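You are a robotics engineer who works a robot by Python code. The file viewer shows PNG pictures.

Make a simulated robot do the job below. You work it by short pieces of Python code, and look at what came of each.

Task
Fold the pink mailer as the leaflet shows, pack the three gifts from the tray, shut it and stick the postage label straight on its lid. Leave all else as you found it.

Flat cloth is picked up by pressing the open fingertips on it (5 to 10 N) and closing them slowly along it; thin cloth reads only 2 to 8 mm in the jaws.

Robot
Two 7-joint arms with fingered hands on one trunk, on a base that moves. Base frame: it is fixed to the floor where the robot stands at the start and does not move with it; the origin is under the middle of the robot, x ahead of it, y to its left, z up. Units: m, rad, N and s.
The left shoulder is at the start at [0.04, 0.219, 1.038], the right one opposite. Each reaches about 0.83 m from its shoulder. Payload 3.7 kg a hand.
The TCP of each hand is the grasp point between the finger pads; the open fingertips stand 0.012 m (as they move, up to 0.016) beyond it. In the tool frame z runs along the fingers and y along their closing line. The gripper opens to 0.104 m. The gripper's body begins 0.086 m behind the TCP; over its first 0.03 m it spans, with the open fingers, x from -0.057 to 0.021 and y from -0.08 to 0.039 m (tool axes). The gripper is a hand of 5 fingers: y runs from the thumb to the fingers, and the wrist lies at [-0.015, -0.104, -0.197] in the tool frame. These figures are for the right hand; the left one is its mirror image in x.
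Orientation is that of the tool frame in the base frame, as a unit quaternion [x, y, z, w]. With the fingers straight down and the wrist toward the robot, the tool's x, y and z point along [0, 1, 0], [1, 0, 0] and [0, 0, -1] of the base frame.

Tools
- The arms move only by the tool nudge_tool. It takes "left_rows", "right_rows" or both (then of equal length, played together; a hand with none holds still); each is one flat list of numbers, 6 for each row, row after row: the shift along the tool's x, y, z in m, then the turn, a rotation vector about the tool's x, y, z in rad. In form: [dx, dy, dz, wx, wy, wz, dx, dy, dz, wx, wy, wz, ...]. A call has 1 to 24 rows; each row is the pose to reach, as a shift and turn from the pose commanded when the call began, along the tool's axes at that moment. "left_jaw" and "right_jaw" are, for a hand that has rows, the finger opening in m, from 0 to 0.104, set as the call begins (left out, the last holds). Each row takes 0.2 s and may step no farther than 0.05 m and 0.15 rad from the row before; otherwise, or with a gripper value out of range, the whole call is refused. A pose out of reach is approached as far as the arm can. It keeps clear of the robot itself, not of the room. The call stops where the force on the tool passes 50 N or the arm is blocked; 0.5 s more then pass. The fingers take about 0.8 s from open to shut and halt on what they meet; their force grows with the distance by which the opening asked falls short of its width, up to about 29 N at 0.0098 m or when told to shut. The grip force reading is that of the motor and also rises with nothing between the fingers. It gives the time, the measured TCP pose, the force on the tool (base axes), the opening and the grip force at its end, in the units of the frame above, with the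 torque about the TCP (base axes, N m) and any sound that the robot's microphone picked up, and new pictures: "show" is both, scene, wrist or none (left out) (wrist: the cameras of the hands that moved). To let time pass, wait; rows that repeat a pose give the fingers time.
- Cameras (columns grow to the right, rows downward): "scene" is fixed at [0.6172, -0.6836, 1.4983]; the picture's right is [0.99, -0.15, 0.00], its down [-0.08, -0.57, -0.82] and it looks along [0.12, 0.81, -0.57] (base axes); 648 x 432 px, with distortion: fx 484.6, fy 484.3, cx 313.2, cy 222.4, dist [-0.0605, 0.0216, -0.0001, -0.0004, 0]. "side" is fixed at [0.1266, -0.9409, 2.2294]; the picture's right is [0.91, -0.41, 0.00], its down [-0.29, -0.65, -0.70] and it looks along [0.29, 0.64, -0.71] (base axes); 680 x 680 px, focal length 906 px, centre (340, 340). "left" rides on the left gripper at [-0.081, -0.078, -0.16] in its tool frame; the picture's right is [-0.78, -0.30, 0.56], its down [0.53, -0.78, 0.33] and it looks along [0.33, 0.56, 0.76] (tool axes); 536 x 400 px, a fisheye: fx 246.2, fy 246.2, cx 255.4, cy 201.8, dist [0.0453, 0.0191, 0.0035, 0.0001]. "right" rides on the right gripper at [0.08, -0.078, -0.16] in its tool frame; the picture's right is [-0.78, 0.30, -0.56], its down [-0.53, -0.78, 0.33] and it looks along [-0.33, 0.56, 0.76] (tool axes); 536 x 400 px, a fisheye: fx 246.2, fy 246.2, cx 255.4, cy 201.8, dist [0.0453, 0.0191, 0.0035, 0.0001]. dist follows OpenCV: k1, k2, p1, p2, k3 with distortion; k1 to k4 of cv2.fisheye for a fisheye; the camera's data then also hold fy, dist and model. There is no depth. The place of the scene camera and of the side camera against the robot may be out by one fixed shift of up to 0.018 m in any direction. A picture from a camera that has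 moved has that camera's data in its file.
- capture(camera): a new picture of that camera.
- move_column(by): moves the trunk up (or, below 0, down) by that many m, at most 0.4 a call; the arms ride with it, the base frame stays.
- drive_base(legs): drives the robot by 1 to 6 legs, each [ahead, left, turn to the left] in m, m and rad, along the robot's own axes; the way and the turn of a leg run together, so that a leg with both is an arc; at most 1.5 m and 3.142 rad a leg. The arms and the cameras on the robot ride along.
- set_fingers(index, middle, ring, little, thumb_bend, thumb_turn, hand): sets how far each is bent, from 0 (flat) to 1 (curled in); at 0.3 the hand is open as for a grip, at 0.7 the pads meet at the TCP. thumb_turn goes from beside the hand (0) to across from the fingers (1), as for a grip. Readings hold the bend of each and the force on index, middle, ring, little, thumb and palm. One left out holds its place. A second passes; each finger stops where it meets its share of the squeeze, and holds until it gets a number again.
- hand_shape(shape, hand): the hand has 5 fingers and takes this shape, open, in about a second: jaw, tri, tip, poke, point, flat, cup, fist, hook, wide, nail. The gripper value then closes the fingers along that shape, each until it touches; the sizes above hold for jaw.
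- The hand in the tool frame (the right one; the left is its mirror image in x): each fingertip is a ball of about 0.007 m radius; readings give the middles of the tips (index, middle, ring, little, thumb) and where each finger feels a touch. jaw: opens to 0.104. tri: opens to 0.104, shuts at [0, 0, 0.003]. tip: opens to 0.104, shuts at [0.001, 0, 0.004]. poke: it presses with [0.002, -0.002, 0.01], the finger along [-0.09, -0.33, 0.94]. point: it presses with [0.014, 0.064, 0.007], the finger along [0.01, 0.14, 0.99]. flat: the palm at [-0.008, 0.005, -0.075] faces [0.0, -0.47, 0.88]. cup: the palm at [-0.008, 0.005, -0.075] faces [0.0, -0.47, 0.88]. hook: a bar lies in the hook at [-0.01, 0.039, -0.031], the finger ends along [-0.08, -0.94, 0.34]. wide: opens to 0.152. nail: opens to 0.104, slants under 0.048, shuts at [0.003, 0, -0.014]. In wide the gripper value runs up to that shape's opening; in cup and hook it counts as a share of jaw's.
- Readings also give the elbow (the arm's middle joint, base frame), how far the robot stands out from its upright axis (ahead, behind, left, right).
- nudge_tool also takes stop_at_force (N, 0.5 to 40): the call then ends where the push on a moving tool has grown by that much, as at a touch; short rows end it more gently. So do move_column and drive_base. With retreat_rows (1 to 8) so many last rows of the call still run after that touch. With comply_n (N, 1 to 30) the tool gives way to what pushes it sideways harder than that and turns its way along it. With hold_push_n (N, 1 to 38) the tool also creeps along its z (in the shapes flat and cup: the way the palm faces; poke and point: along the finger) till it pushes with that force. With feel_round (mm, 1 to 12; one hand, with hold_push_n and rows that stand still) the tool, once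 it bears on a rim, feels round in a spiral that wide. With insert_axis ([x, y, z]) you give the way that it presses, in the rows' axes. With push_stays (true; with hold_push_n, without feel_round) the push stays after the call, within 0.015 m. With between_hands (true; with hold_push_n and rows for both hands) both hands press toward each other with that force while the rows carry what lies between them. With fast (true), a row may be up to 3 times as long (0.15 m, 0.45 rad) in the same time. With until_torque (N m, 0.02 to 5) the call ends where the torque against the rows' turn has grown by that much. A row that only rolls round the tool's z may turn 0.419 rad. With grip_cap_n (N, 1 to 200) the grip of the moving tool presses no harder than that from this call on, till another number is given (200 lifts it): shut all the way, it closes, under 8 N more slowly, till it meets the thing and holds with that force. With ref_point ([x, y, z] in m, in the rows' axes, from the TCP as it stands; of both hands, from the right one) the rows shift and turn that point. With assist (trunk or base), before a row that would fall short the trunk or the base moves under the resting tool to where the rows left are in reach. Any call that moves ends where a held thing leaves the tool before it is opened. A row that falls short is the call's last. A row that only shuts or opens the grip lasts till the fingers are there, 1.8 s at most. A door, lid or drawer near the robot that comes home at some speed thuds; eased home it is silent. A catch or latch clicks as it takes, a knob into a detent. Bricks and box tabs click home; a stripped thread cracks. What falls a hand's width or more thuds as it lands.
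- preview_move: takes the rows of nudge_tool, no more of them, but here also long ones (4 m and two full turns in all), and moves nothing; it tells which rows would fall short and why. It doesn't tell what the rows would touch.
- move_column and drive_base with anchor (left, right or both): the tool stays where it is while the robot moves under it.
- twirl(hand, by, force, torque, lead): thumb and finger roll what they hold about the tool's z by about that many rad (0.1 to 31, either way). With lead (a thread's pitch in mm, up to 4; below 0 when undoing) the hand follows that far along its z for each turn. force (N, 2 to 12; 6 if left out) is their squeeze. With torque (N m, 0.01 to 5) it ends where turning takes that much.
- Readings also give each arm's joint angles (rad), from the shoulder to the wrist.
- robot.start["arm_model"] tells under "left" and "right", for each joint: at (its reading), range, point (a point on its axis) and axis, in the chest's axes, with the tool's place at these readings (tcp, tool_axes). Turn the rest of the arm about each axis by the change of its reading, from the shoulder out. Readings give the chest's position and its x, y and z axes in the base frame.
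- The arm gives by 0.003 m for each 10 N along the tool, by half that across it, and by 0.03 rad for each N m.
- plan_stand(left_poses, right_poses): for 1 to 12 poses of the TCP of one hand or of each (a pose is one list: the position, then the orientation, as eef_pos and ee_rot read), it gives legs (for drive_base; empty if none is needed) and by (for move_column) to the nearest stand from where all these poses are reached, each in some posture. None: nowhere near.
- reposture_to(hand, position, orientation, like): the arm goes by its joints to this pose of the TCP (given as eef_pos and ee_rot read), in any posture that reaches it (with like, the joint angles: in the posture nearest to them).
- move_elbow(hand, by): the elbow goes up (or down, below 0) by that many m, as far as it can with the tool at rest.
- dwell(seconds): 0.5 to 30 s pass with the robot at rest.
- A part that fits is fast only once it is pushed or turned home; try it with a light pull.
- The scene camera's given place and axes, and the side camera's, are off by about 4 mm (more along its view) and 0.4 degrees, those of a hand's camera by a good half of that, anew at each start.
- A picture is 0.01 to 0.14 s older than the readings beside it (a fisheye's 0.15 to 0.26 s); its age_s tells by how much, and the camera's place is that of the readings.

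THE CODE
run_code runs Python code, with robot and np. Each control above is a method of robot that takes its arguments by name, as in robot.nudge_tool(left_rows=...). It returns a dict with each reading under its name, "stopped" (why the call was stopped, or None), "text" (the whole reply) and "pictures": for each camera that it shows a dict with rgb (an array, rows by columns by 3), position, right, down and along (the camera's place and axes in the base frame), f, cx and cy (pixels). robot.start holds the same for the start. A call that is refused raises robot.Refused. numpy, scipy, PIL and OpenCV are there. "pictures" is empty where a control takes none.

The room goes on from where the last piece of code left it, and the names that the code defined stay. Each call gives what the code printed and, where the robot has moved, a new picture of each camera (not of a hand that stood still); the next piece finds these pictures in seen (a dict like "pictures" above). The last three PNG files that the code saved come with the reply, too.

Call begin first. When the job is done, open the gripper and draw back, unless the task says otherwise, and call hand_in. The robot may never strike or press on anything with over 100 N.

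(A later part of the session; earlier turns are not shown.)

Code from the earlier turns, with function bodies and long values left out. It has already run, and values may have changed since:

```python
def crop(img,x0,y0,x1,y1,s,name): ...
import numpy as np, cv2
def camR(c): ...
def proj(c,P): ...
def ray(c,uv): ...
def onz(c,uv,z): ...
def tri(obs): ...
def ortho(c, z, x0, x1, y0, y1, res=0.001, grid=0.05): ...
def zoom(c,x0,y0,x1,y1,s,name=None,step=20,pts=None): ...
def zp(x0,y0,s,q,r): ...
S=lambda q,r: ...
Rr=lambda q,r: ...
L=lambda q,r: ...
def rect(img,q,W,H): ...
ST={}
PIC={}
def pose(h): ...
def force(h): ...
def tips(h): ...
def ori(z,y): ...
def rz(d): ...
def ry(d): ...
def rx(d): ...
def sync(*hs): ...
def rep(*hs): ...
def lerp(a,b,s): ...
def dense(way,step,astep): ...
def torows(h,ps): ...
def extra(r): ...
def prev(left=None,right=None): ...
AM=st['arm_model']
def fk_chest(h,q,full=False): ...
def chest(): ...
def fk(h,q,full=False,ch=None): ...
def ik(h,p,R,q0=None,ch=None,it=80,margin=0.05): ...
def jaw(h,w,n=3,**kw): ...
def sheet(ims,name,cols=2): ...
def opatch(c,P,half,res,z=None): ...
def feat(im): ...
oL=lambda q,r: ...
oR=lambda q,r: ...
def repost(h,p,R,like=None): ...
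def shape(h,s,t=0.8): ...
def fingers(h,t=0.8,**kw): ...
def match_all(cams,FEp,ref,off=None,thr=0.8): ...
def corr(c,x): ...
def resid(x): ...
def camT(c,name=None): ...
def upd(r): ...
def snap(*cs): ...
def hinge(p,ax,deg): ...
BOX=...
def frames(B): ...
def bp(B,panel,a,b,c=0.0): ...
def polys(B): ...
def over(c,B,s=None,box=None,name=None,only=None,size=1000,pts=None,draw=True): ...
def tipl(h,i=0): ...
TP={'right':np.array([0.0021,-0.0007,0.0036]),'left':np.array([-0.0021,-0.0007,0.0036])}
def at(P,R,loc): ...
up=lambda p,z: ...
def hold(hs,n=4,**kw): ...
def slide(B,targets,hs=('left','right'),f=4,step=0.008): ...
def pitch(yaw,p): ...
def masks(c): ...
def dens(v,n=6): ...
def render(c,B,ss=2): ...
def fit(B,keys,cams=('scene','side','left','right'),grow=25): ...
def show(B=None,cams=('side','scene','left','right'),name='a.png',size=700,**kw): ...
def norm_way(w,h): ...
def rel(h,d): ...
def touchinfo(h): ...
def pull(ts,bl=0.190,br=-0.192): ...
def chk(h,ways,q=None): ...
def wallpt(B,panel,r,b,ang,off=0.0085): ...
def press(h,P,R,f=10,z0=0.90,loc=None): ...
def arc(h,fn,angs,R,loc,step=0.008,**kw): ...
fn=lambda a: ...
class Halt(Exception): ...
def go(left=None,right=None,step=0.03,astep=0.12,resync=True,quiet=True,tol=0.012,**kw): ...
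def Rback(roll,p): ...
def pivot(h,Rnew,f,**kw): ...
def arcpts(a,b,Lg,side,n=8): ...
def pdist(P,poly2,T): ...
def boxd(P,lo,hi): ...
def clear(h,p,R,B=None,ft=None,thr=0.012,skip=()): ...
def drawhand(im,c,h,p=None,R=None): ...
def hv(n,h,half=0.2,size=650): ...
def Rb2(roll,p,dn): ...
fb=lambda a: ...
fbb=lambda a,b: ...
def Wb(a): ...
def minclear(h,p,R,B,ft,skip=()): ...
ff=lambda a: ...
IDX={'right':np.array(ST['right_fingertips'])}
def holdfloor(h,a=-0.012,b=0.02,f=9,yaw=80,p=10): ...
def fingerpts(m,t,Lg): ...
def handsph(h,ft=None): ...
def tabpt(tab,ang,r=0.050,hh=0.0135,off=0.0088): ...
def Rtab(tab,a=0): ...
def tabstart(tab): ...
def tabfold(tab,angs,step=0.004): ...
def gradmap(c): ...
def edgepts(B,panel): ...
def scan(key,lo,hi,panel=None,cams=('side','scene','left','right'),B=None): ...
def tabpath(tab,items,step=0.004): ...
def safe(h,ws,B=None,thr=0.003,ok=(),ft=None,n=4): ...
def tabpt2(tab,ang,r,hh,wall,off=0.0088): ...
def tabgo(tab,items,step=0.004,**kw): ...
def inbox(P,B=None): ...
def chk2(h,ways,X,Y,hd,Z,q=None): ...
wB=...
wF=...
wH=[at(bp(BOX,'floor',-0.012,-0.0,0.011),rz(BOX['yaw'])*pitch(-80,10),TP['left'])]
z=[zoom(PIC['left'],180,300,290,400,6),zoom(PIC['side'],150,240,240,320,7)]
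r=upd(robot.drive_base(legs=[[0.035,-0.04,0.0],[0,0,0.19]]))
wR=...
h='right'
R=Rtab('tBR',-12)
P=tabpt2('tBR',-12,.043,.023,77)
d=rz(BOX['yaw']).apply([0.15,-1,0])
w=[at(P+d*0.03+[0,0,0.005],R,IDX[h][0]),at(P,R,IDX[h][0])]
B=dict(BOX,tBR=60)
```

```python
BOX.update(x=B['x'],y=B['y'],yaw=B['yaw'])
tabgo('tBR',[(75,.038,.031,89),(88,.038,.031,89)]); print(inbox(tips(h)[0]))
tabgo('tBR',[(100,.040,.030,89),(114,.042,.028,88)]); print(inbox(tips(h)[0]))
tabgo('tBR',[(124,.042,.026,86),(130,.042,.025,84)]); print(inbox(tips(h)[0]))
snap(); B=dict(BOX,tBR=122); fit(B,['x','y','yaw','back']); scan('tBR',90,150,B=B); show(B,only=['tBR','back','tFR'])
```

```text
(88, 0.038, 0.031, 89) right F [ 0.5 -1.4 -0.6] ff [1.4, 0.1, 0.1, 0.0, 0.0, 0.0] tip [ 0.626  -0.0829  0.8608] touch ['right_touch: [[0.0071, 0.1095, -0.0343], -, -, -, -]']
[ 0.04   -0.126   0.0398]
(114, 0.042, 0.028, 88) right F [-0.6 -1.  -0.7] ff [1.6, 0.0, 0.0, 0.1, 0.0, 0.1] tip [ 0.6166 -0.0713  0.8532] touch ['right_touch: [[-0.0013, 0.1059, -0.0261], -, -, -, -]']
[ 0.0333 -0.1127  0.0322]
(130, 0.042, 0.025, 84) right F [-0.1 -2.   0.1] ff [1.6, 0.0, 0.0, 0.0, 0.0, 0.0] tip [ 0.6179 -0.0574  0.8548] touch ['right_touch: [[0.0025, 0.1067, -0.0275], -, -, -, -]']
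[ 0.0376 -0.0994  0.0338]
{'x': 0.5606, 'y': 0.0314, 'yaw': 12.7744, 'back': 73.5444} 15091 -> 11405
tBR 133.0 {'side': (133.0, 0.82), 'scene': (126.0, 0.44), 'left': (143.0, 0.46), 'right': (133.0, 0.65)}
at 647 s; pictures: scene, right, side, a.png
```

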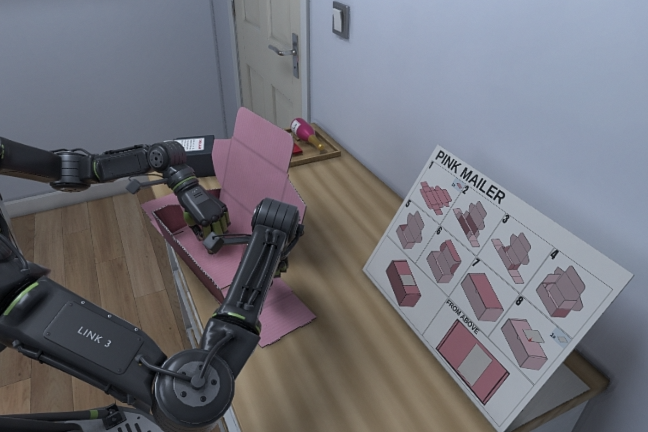

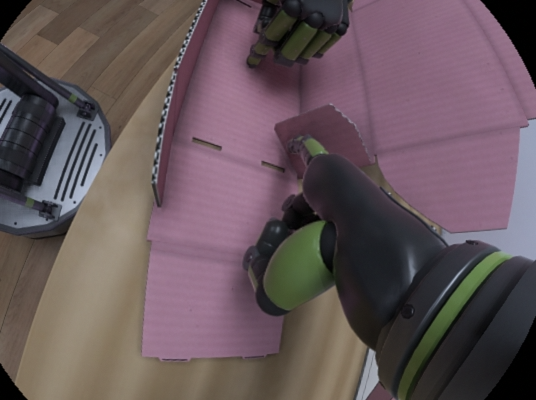

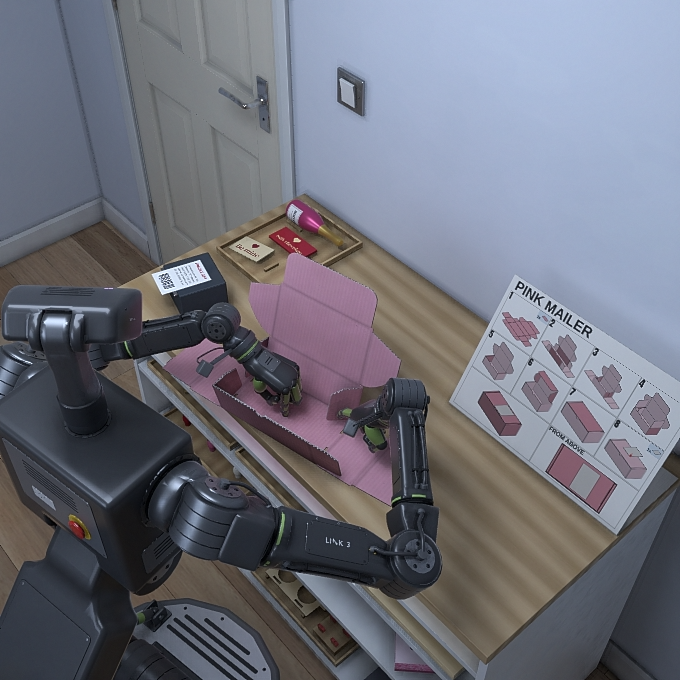

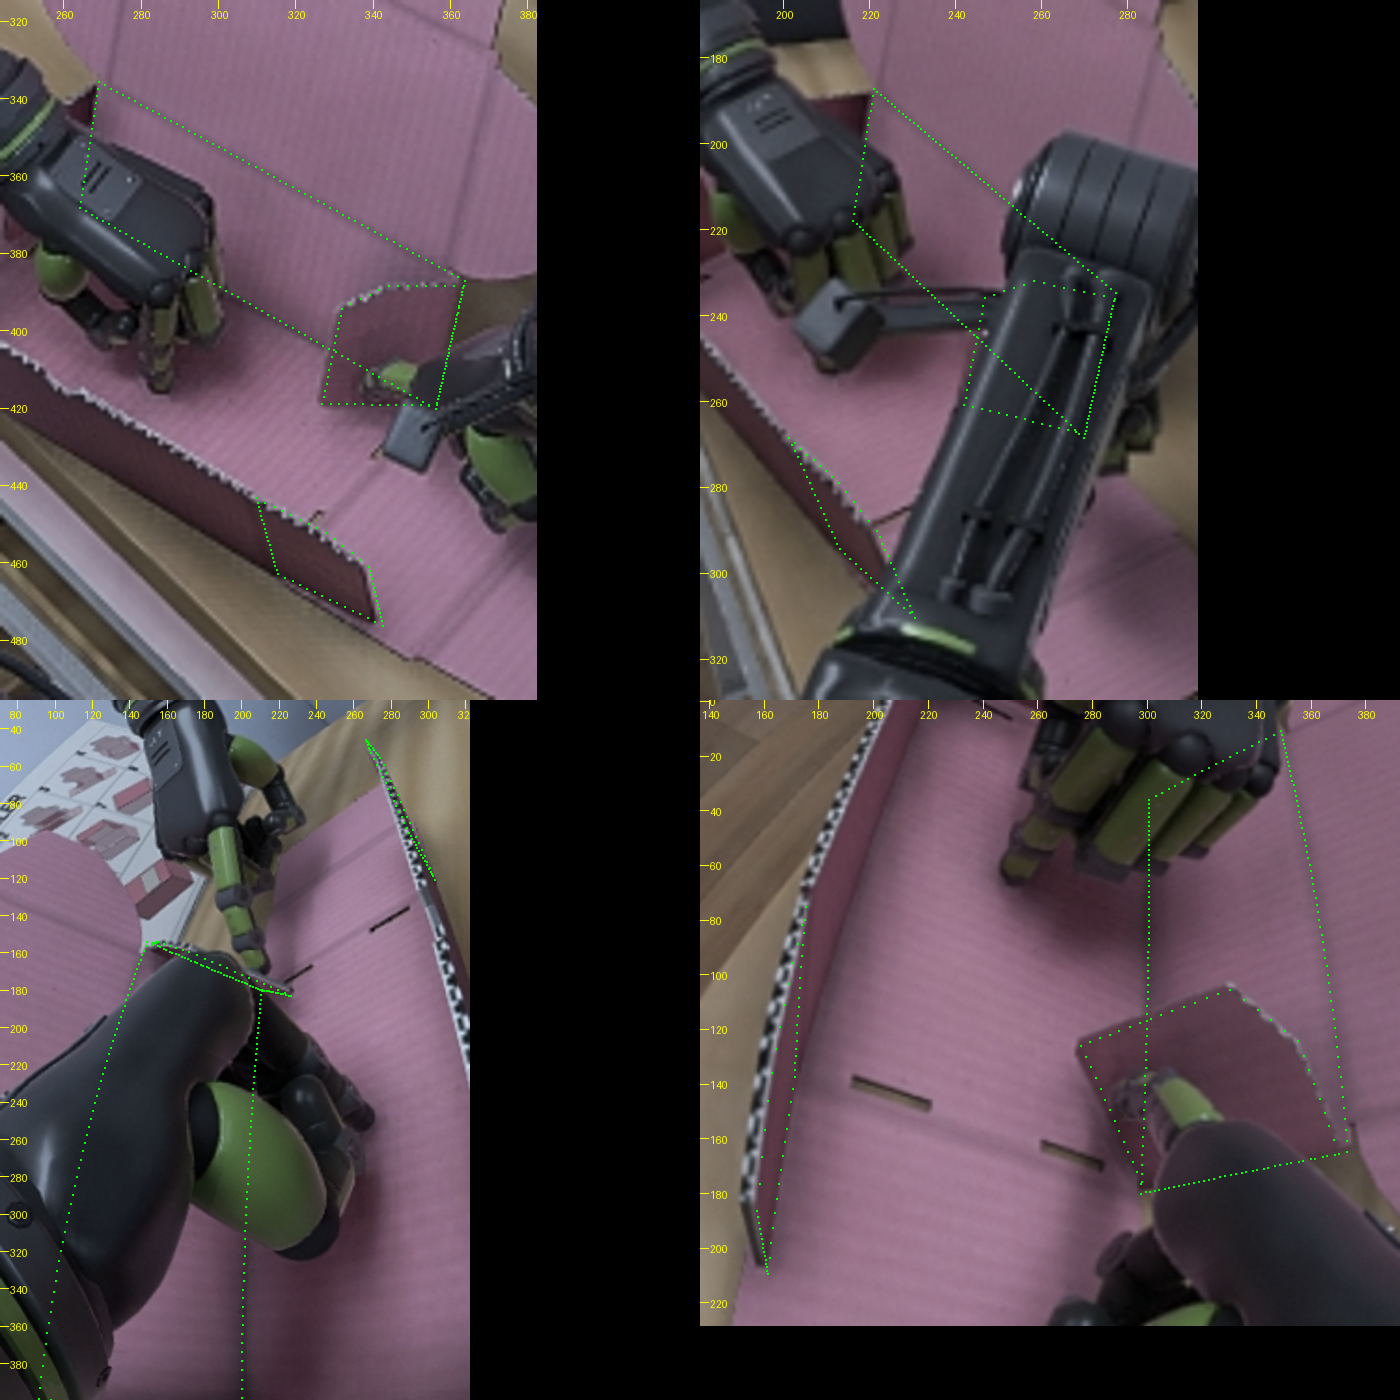

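```python
tabgo('tBR',[(110,.042,.028,84),(90,.040,.030,86),(70,.040,.032,86)],step=0.006); sync(h)
BOX.update(tBR=100,back=77)
R=Rtab('tFR',0)
w=[at(bp(BOX,'floor',0.02,-0.205,0.035),Rtab('tBR',70),IDX[h][0]),at(bp(BOX,'floor',-0.088,-0.21,0.03),R,IDX[h][0]),at(bp(BOX,'floor',-0.087,-0.165,0.027),R,IDX[h][0])]
safe(h,w,thr=0.001,ok=('tBR',)); go(right=w[:2],step=0.02); go(right=w[2:],step=0.008); touchinfo(h); print(inbox(tips(h)[0]))
tabgo('tFR',[(0,.043,.026,78),(15,.043,.025,80),(30,.043,.025,82)]); print(inbox(tips(h)[0]))
tabgo('tFR',[(45,.043,.026,83),(60,.041,.028,84)]); print(inbox(tips(h)[0]))
snap(); B=dict(BOX,tFR=60); fit(B,['x','y','yaw','back']); scan('front',70,100,B=B); scan('tFR',20,100,B=B); scan('tBR',80,120,B=B); show(B)
```

```text
(70, 0.04, 0.032, 86) right F [ 0.   0.4 -0.3] ff [0.0, 0.0, 0.0, 0.0, 0.0, 0.0] tip [ 0.6226 -0.1002  0.8558] touch []
right F [-0.2  1.   0.3] ff [0.0, 0.0, 0.0, 0.1, 0.0, 0.1] tip [ 0.5116 -0.1488  0.8499] touch []
[-0.0859 -0.1657  0.0289]
(30, 0.043, 0.025, 82) right F [-1.6 -1.1 -0.8] ff [1.8, 0.1, 0.1, 0.1, 0.0, 0.1] tip [ 0.5398 -0.1395  0.8498] touch ['right_touch: [[0.0087, 0.1049, -0.0244], -, -, -, -]']
[-0.0564 -0.1628  0.0288]
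(60, 0.041, 0.028, 84) right F [-1.4 -1.2 -0.8] ff [2.0, 0.0, 0.1, 0.0, 0.0, 0.0] tip [ 0.5474 -0.1235  0.8512] touch ['right_touch: [[0.014, 0.1028, -0.0235], -, -, -, -]']
[-0.0455 -0.1487  0.0302]
{'x': 0.5603, 'y': 0.0321, 'yaw': 12.8829, 'back': 76.8599} 10348 -> 9552
front 93.0 {'side': (93.0, 1.04), 'scene': (93.0, 0.99), 'left': (92.0, 0.94), 'right': (95.0, 0.88)}
tFR 58.0 {'side': (57.0, 0.87), 'scene': (100.0, 0.57), 'left': (58.0, 0.78), 'right': (59.0, 0.91)}
tBR 86.0 {'side': (86.0, 1.0), 'scene': (92.0, 0.43), 'left': (83.0, 0.87), 'right': (86.0, 0.98)}
at 660 s; pictures: scene, right, side, a.png
```

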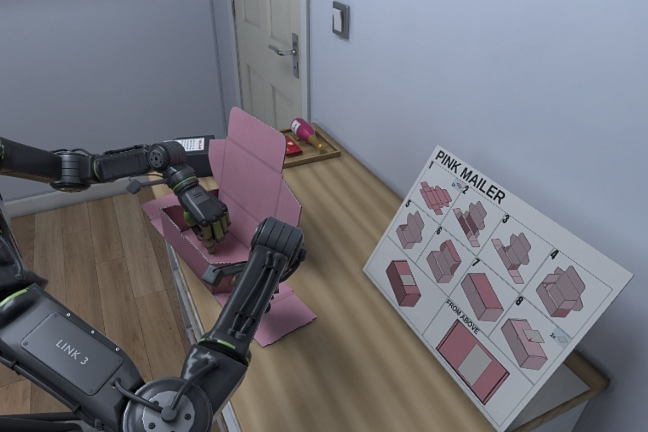

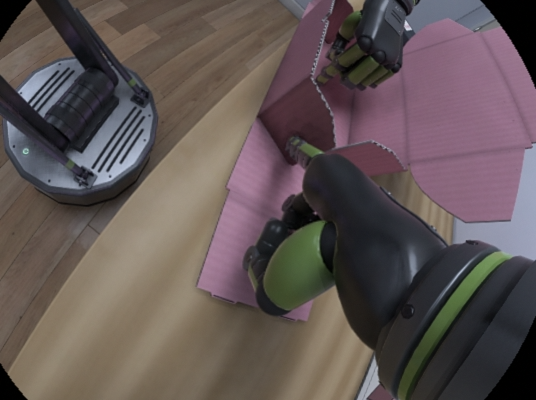

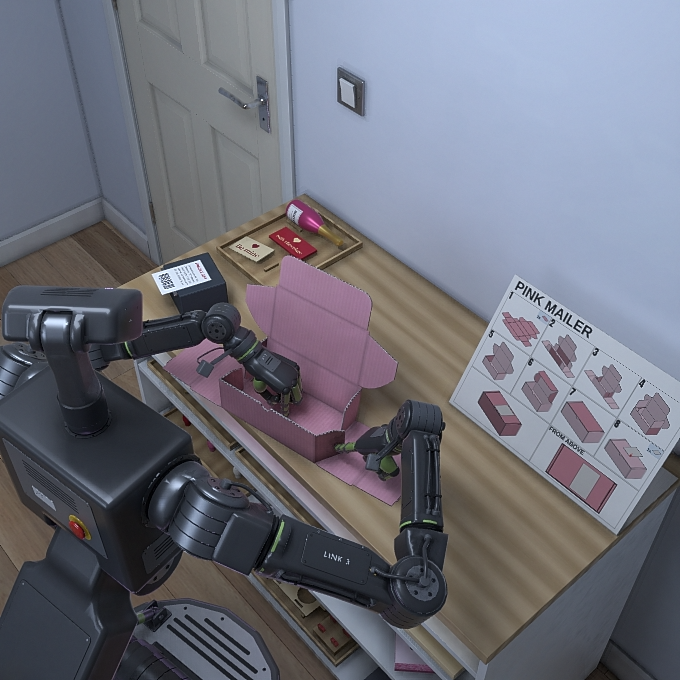

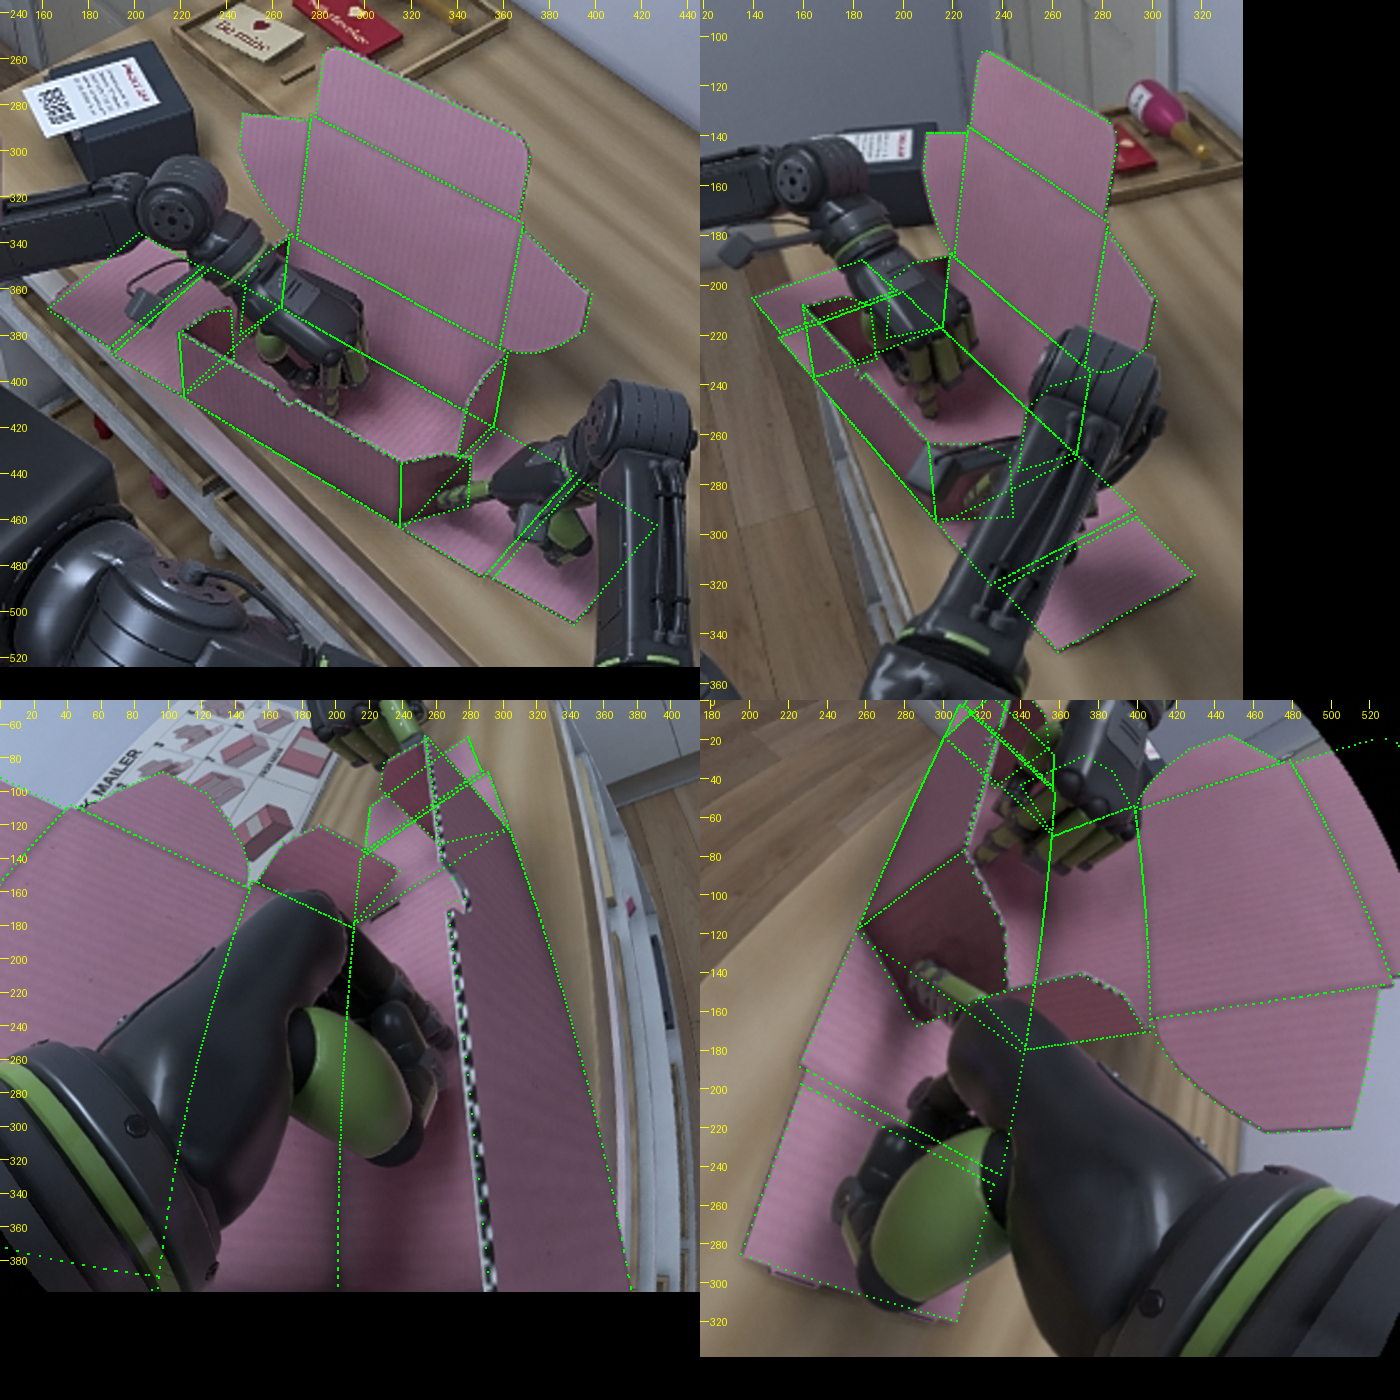

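```python
BOX.update(x=B['x'],y=B['y'],yaw=B['yaw'],tBR=86)
tabgo('tFR',[(75,.040,.030,89),(88,.040,.030,89)]); print(inbox(tips(h)[0]))
tabgo('tFR',[(100,.041,.029,89),(114,.043,.028,88)]); print(inbox(tips(h)[0]))
tabgo('tFR',[(124,.042,.026,86),(130,.042,.025,84)]); print(inbox(tips(h)[0]))
snap(); B=dict(BOX,tFR=122); scan('front',65,100,B=B); scan('tFR',90,150,B=B); show(B,only=['tBR','front','tFR'])
```

```text
(88, 0.04, 0.03, 89) right F [ 0.2 -0.4  0.5] ff [1.0, 0.1, 0.0, 0.1, 0.0, 0.0] tip [ 0.5671 -0.1025  0.853 ] touch ['right_touch: [[0.0038, 0.1033, -0.0231], -, -, -, -]']
[-0.0235 -0.1327  0.032 ]
(114, 0.043, 0.028, 88) right F [ 0.5 -0.8  0. ] ff [1.0, 0.0, 0.1, 0.1, 0.0, 0.0] tip [ 0.5597 -0.0925  0.8425] touch ['right_touch: [[0.0207, 0.0915, -0.0106], -, -, -, -]']
[-0.0285 -0.1213  0.0215]
(130, 0.042, 0.025, 84) right F [ 1.  -1.6 -0.8] ff [2.1, 0.0, 0.0, 0.0, 0.1, 0.0] tip [ 0.546  -0.086   0.8424] touch ['right_touch: [[0.0238, 0.0942, -0.0127], -, -, -, -]']
[-0.0403 -0.1119  0.0214]
front 80.0 {'side': (80.0, 1.12), 'scene': (80.0, 1.1), 'left': (82.0, 0.8), 'right': (80.0, 0.88)}
tFR 128.0 {'side': (129.0, 1.13), 'scene': (123.0, 0.3), 'left': (117.0, 0.66), 'right': (137.0, 0.69)}
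at 666 s; pictures: scene, right, side, a.png
```

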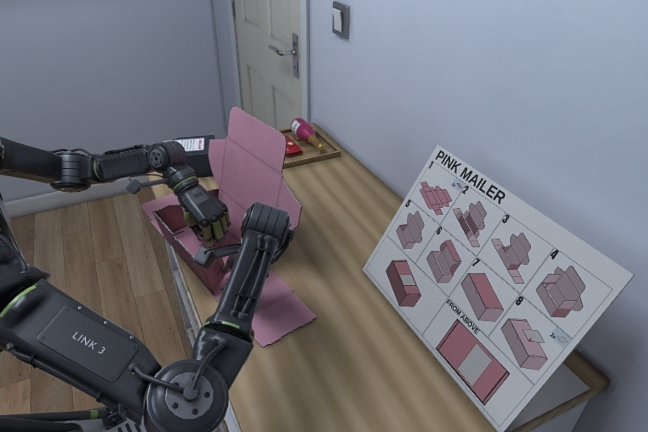

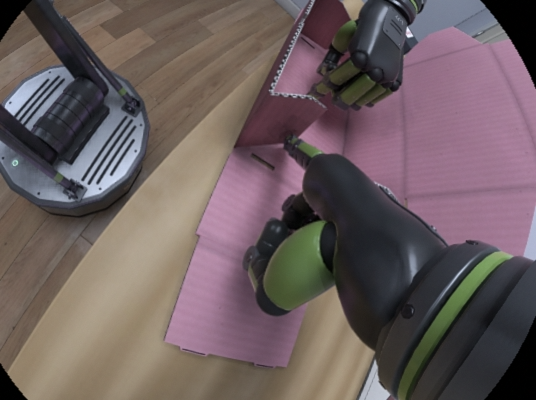

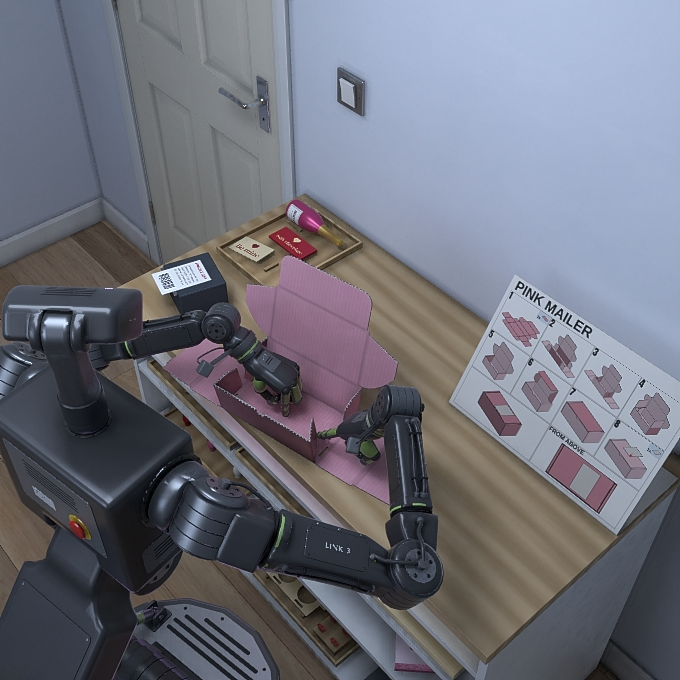

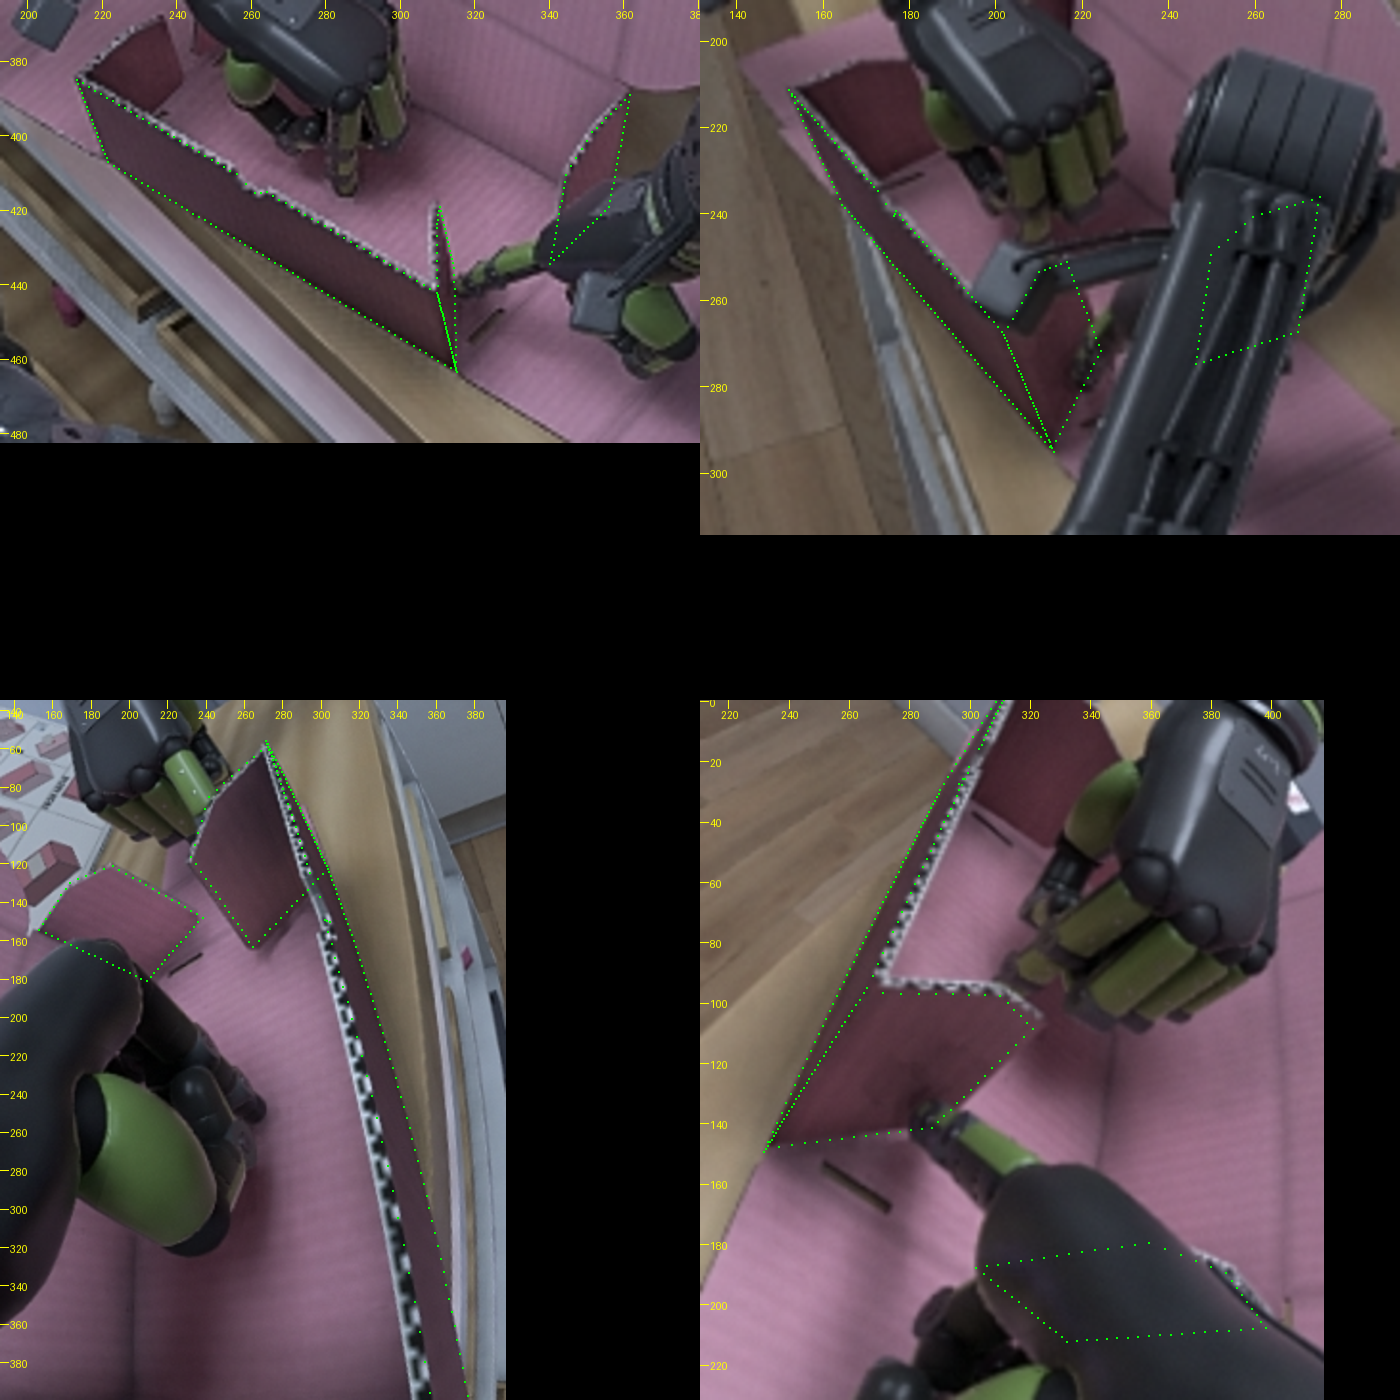

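```python
tabgo('tFR',[(110,.042,.028,84),(90,.040,.030,86),(70,.040,.032,86)],step=0.006); sync(h)
p,R=pose(h); go(right=[(p+rz(BOX['yaw']).apply([0,-0.04,0.02]),R),(p+rz(BOX['yaw']).apply([0,-0.06,0.08]),R)])
snap(); BOX['tFR']=90; fit(BOX,['x','y','yaw','back']); scan('front',65,100); 
for t in ('tFR','tBR','tFL','tBL'): scan(t,70,115)
show(); touchinfo('left')
```

```text
(70, 0.04, 0.032, 86) right F [-0.2 -0.5  0.8] ff [0.0, 0.0, 0.1, 0.1, 0.0, 0.0] tip [ 0.5582 -0.1123  0.8569] touch []
{'x': 0.5605, 'y': 0.0323, 'yaw': 12.9209, 'back': 76.8836} 10220 -> 10143
front 79.0 {'side': (79.0, 1.13), 'scene': (78.0, 1.09), 'left': (79.0, 0.79), 'right': (81.0, 1.04)}
tFR 90.0 {'side': (88.0, 1.11), 'scene': (85.0, 0.99), 'left': (96.0, 0.92), 'right': (93.0, 0.66)}
tBR 87.0 {'side': (86.0, 0.98), 'scene': (97.0, 0.39), 'left': (83.0, 0.84), 'right': (90.0, 0.62)}
tFL 94.0 {'side': (95.0, 1.08), 'scene': (94.0, 0.68), 'left': (70.0, 0.25), 'right': (70.0, 0.74)}
tBL 103.0 {'side': (87.0, 0.45), 'scene': (110.0, 0.45), 'left': (103.0, 0.36), 'right': (114.0, 0.27)}
left F [-1.5  1.3 10.1] ff [9.6, 0.0, 0.0, 0.1, 0.0, 0.1] tip [0.552  0.0315 0.8295] touch ['left_touch: [[-0.0046, 0.0078, 0.0109], -, -, -, -]']
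at 670 s; pictures: scene, right, side, a.png
```

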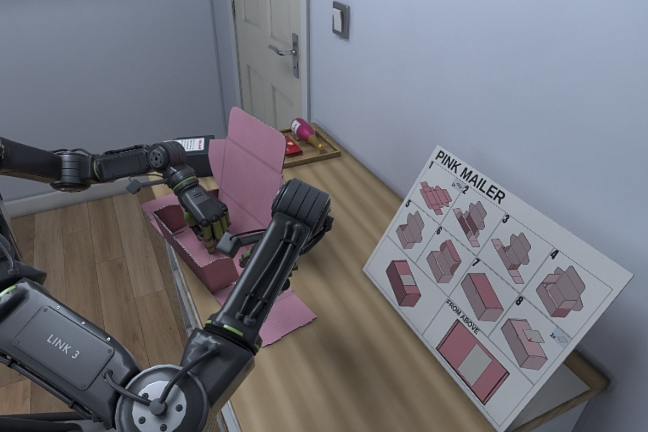

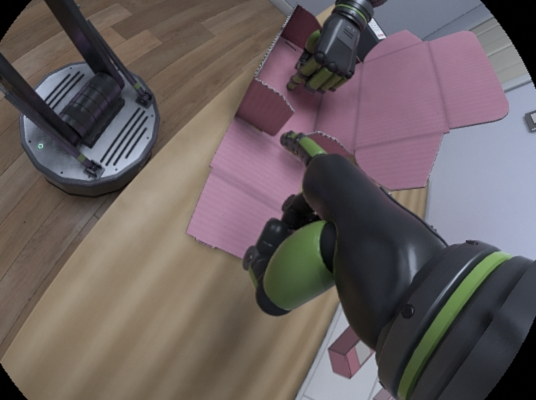

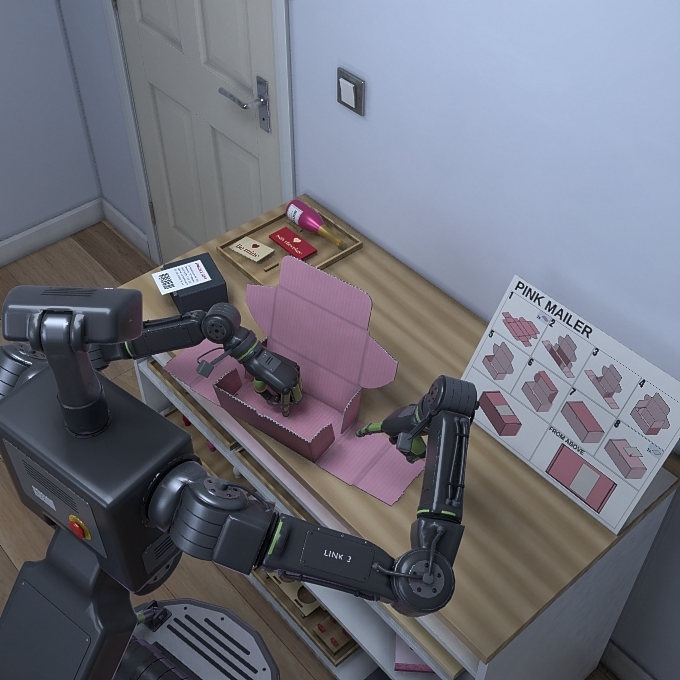

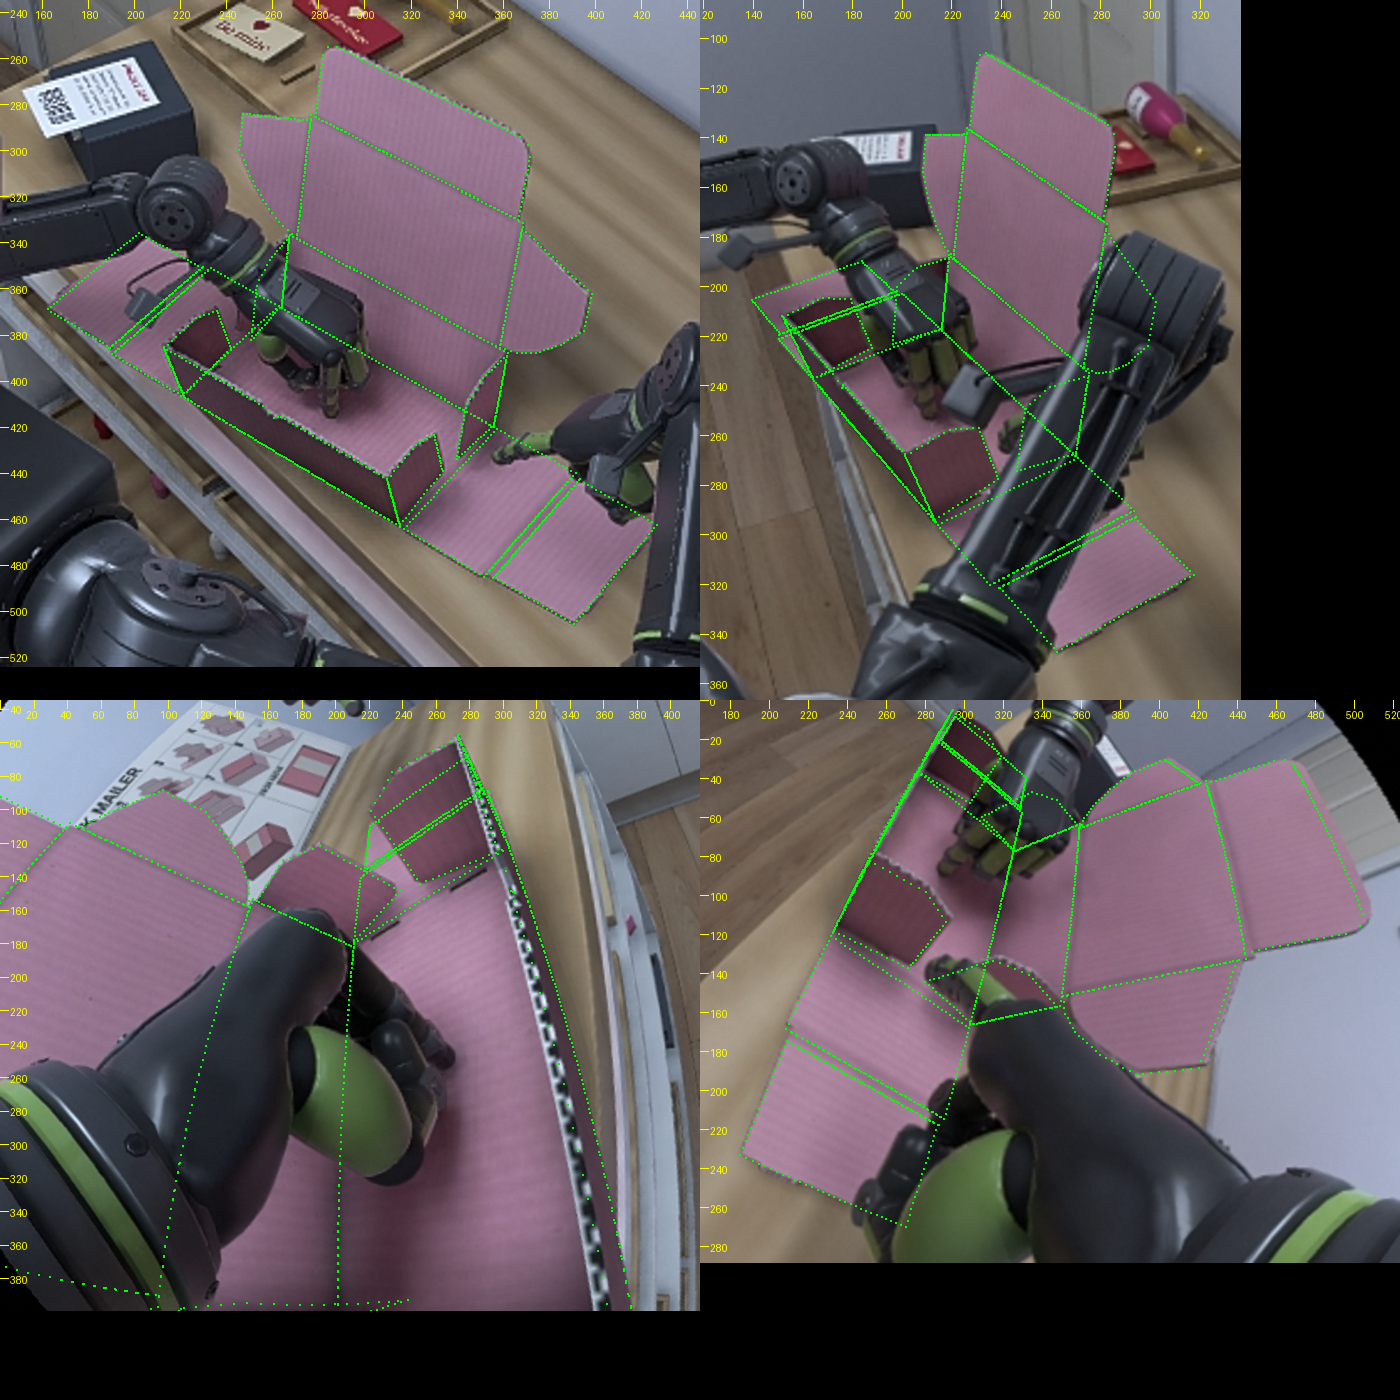

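```python
BOX.update(tBL=92,tFR=88,tBR=86,tFL=95)
h='right'; R=rz(BOX['yaw'])*pitch(90,32)
def W(a,b,z): return at(bp(BOX,'floor',a,b,z),R,IDX[h][0])
w=[W(0.036,-0.15,0.115),W(0.036,-0.106,0.104)]
for x in w+[W(0.034,-0.106,0.08),W(-0.036,-0.106,0.104),W(-0.036,-0.106,0.08)]: print(clear(h,*x))
safe(h,w,thr=0.002); go(right=w,step=0.02)
go(right=[W(0.033,-0.106,0.086),W(0.031,-0.106,0.078)],step=0.004,resync=False); touchinfo(h); print(inbox(tips(h)[0]))
snap('side','scene'); B=dict(BOX); fit(B,['back'],cams=('side','scene'))
go(right=[W(0.036,-0.106,0.106)],step=0.003,resync=False)
snap(); fit(BOX,['back']); scan('tBR',70,115); show()
```

```text
tBR-index -0

tFR-index -3
right F [-2.1 -1.1  6.5] ff [7.3, 0.0, 0.0, 0.0, 0.1, 0.0] tip [ 0.6145 -0.0667  0.9028] touch ['right_touch: [[0.0104, 0.0825, -0.0336], -, -, -, -]']
[ 0.0305 -0.1085  0.0818]
{'back': 80.3309} 5258 -> 3548
{'back': 77.7039} 9925 -> 9288
tBR 84.0 {'side': (83.0, 0.79), 'scene': (84.0, 0.79), 'left': (80.0, 0.64), 'right': (95.0, 0.89)}
at 677 s; pictures: scene, right, side, a.png
```

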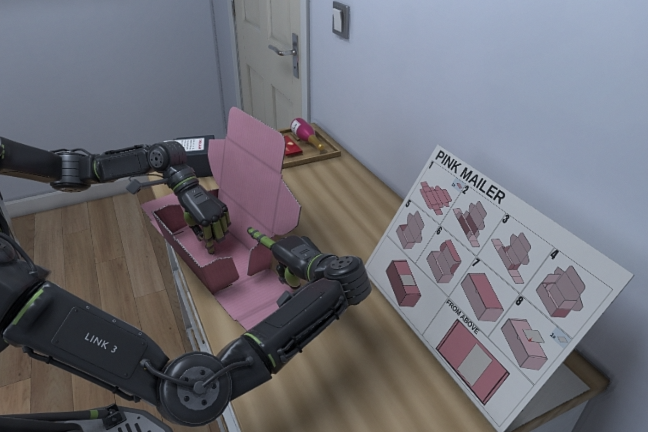

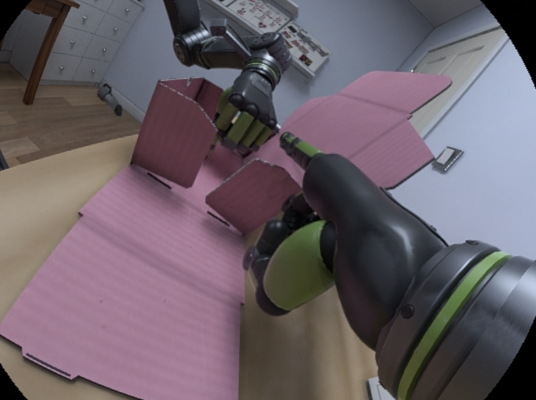

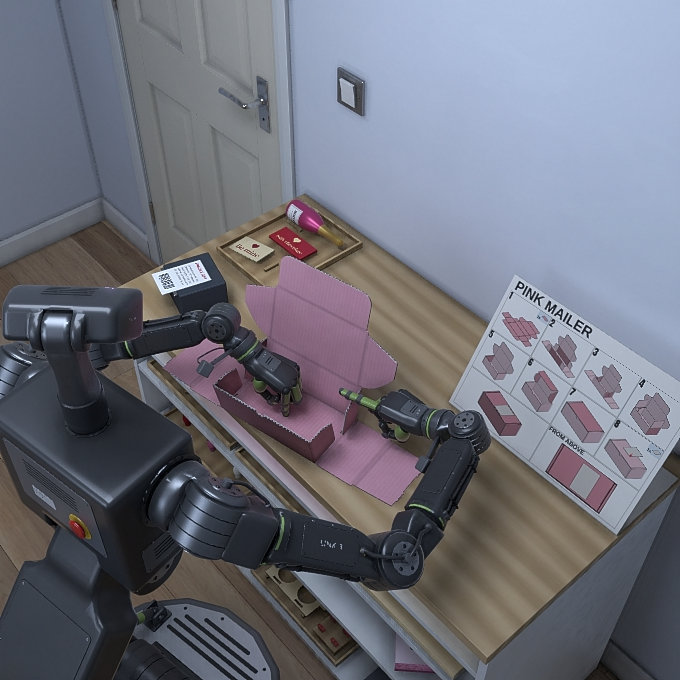

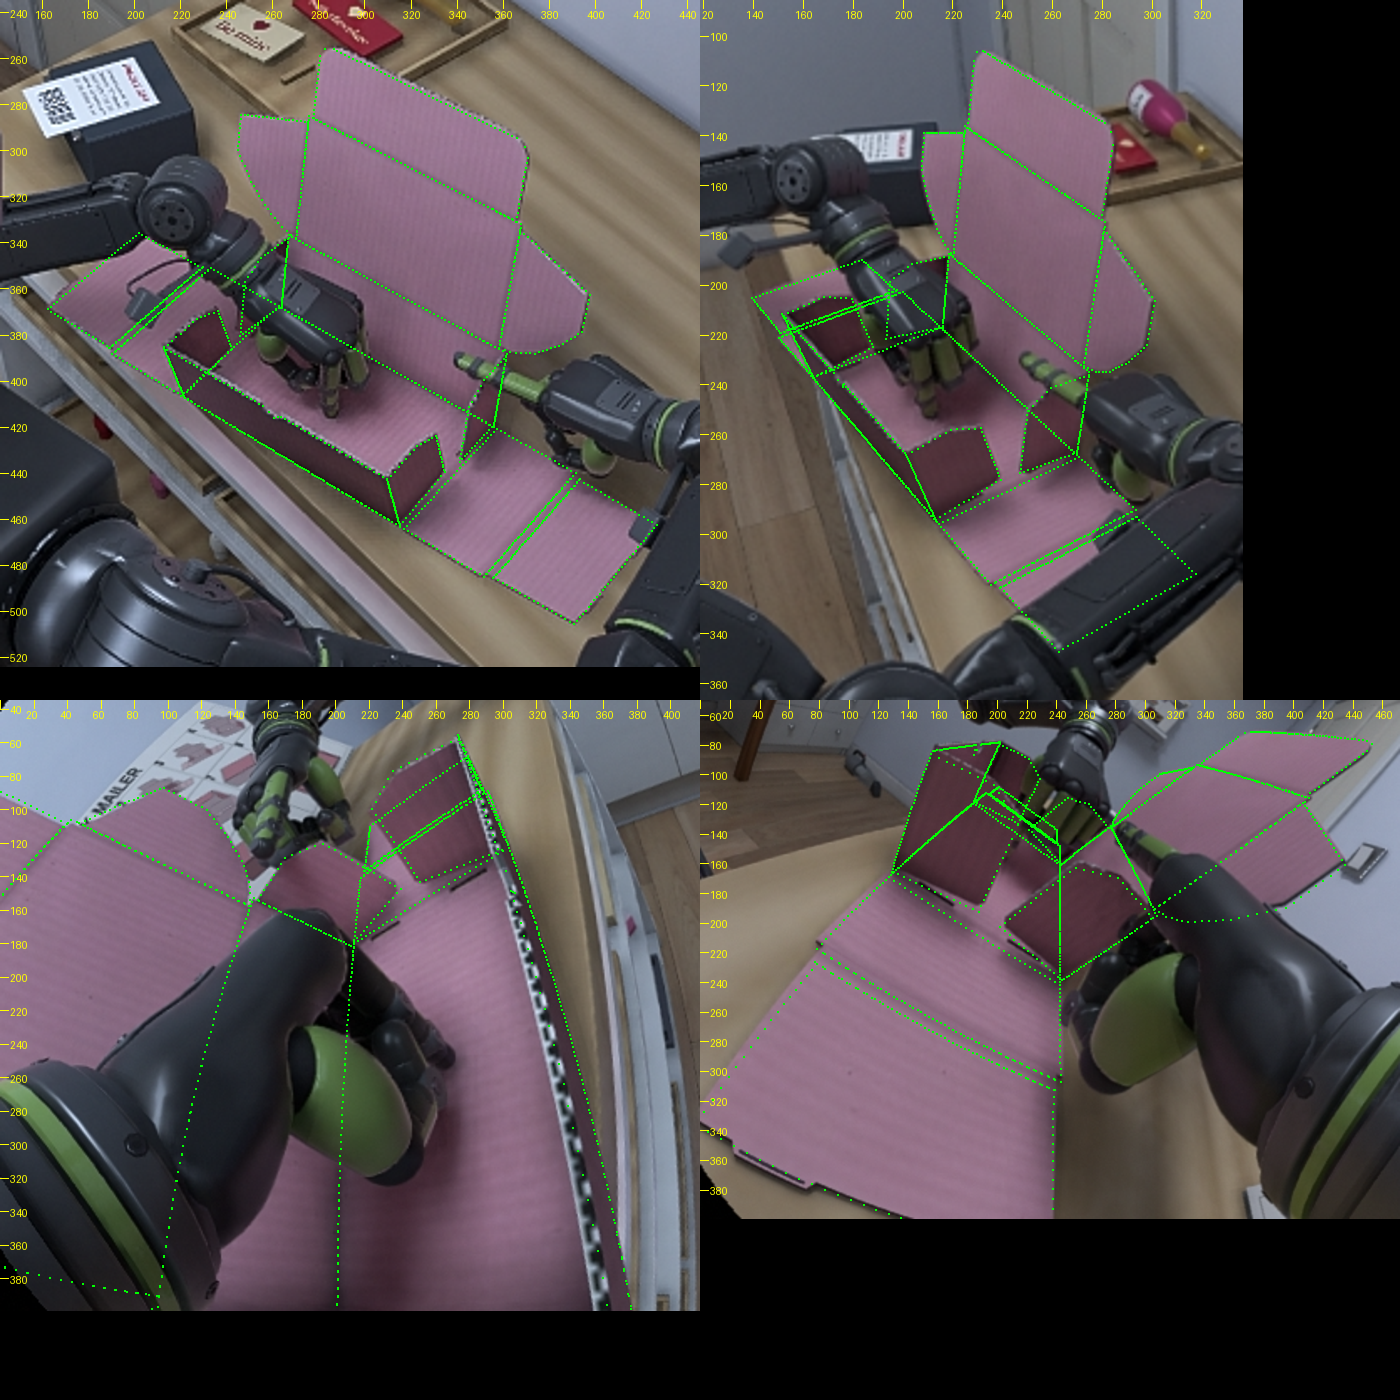

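```python
h='right'
Rb=rz(BOX['yaw'])*pitch(104,0)
def Wb(ang,b=-0.103,r=0.058): return at(wallpt(BOX,'back',r,b,ang),Rb,IDX[h][0])
w=[at(bp(BOX,'floor',0.036,-0.16,0.108),rz(BOX['yaw'])*pitch(90,25),IDX[h][0]),at(bp(BOX,'floor',0.03,-0.20,0.06),rz(BOX['yaw'])*pitch(95,5),IDX[h][0]),at(bp(BOX,'floor',0.10,-0.21,0.05),Rb,IDX[h][0]),Wb(66,-0.16),Wb(66)]
for x in w+[Wb(80),Wb(94)]: print(clear(h,*x))
print(clear(h,*Wb(94),B=dict(BOX,back=92)))
chk(h,w)
```

```text
back-index 9, lid-index 10, tBR-index 10, wR-index 10
back-index -5, lid-index -3, tBR-index -3, wR-index -4, wR-palm 4
back-index -0, lid-index 1, tBR-index -3, wR-index -9, wR-palm -7, wR-middle 8
back-indexT -4, lid-index 1, tBR-index 2, wR-index 2
right err 0.0000 q [ 0.85  0.75 -0.61  1.14  2.01 -1.57 -1.43] elbow [ 0.43 -0.43  0.98] wrist [ 0.71 -0.36  1.  ]
right err 0.0000 q [ 0.99  0.78 -0.76  1.12  1.78 -1.66 -1.47] elbow [ 0.44 -0.43  1.01] wrist [ 0.73 -0.35  1.04]
right err 0.0100 q [ 1.4   0.34 -0.93  0.13  1.54 -1.77 -2.04] elbow [ 0.52 -0.29  1.08] wrist [ 0.81 -0.32  1.05]
right err 0.0018 q [ 1.41  0.24 -0.93  0.08  1.54 -1.75 -2.  ] elbow [ 0.52 -0.26  1.09] wrist [ 0.81 -0.27  1.04]
right err 0.0106 q [ 1.41  0.15 -0.93  0.08  1.55 -1.71 -1.92] elbow [ 0.52 -0.23  1.08] wrist [ 0.81 -0.21  1.04]
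at 677 s; pictures: none, as the robot has not moved
```

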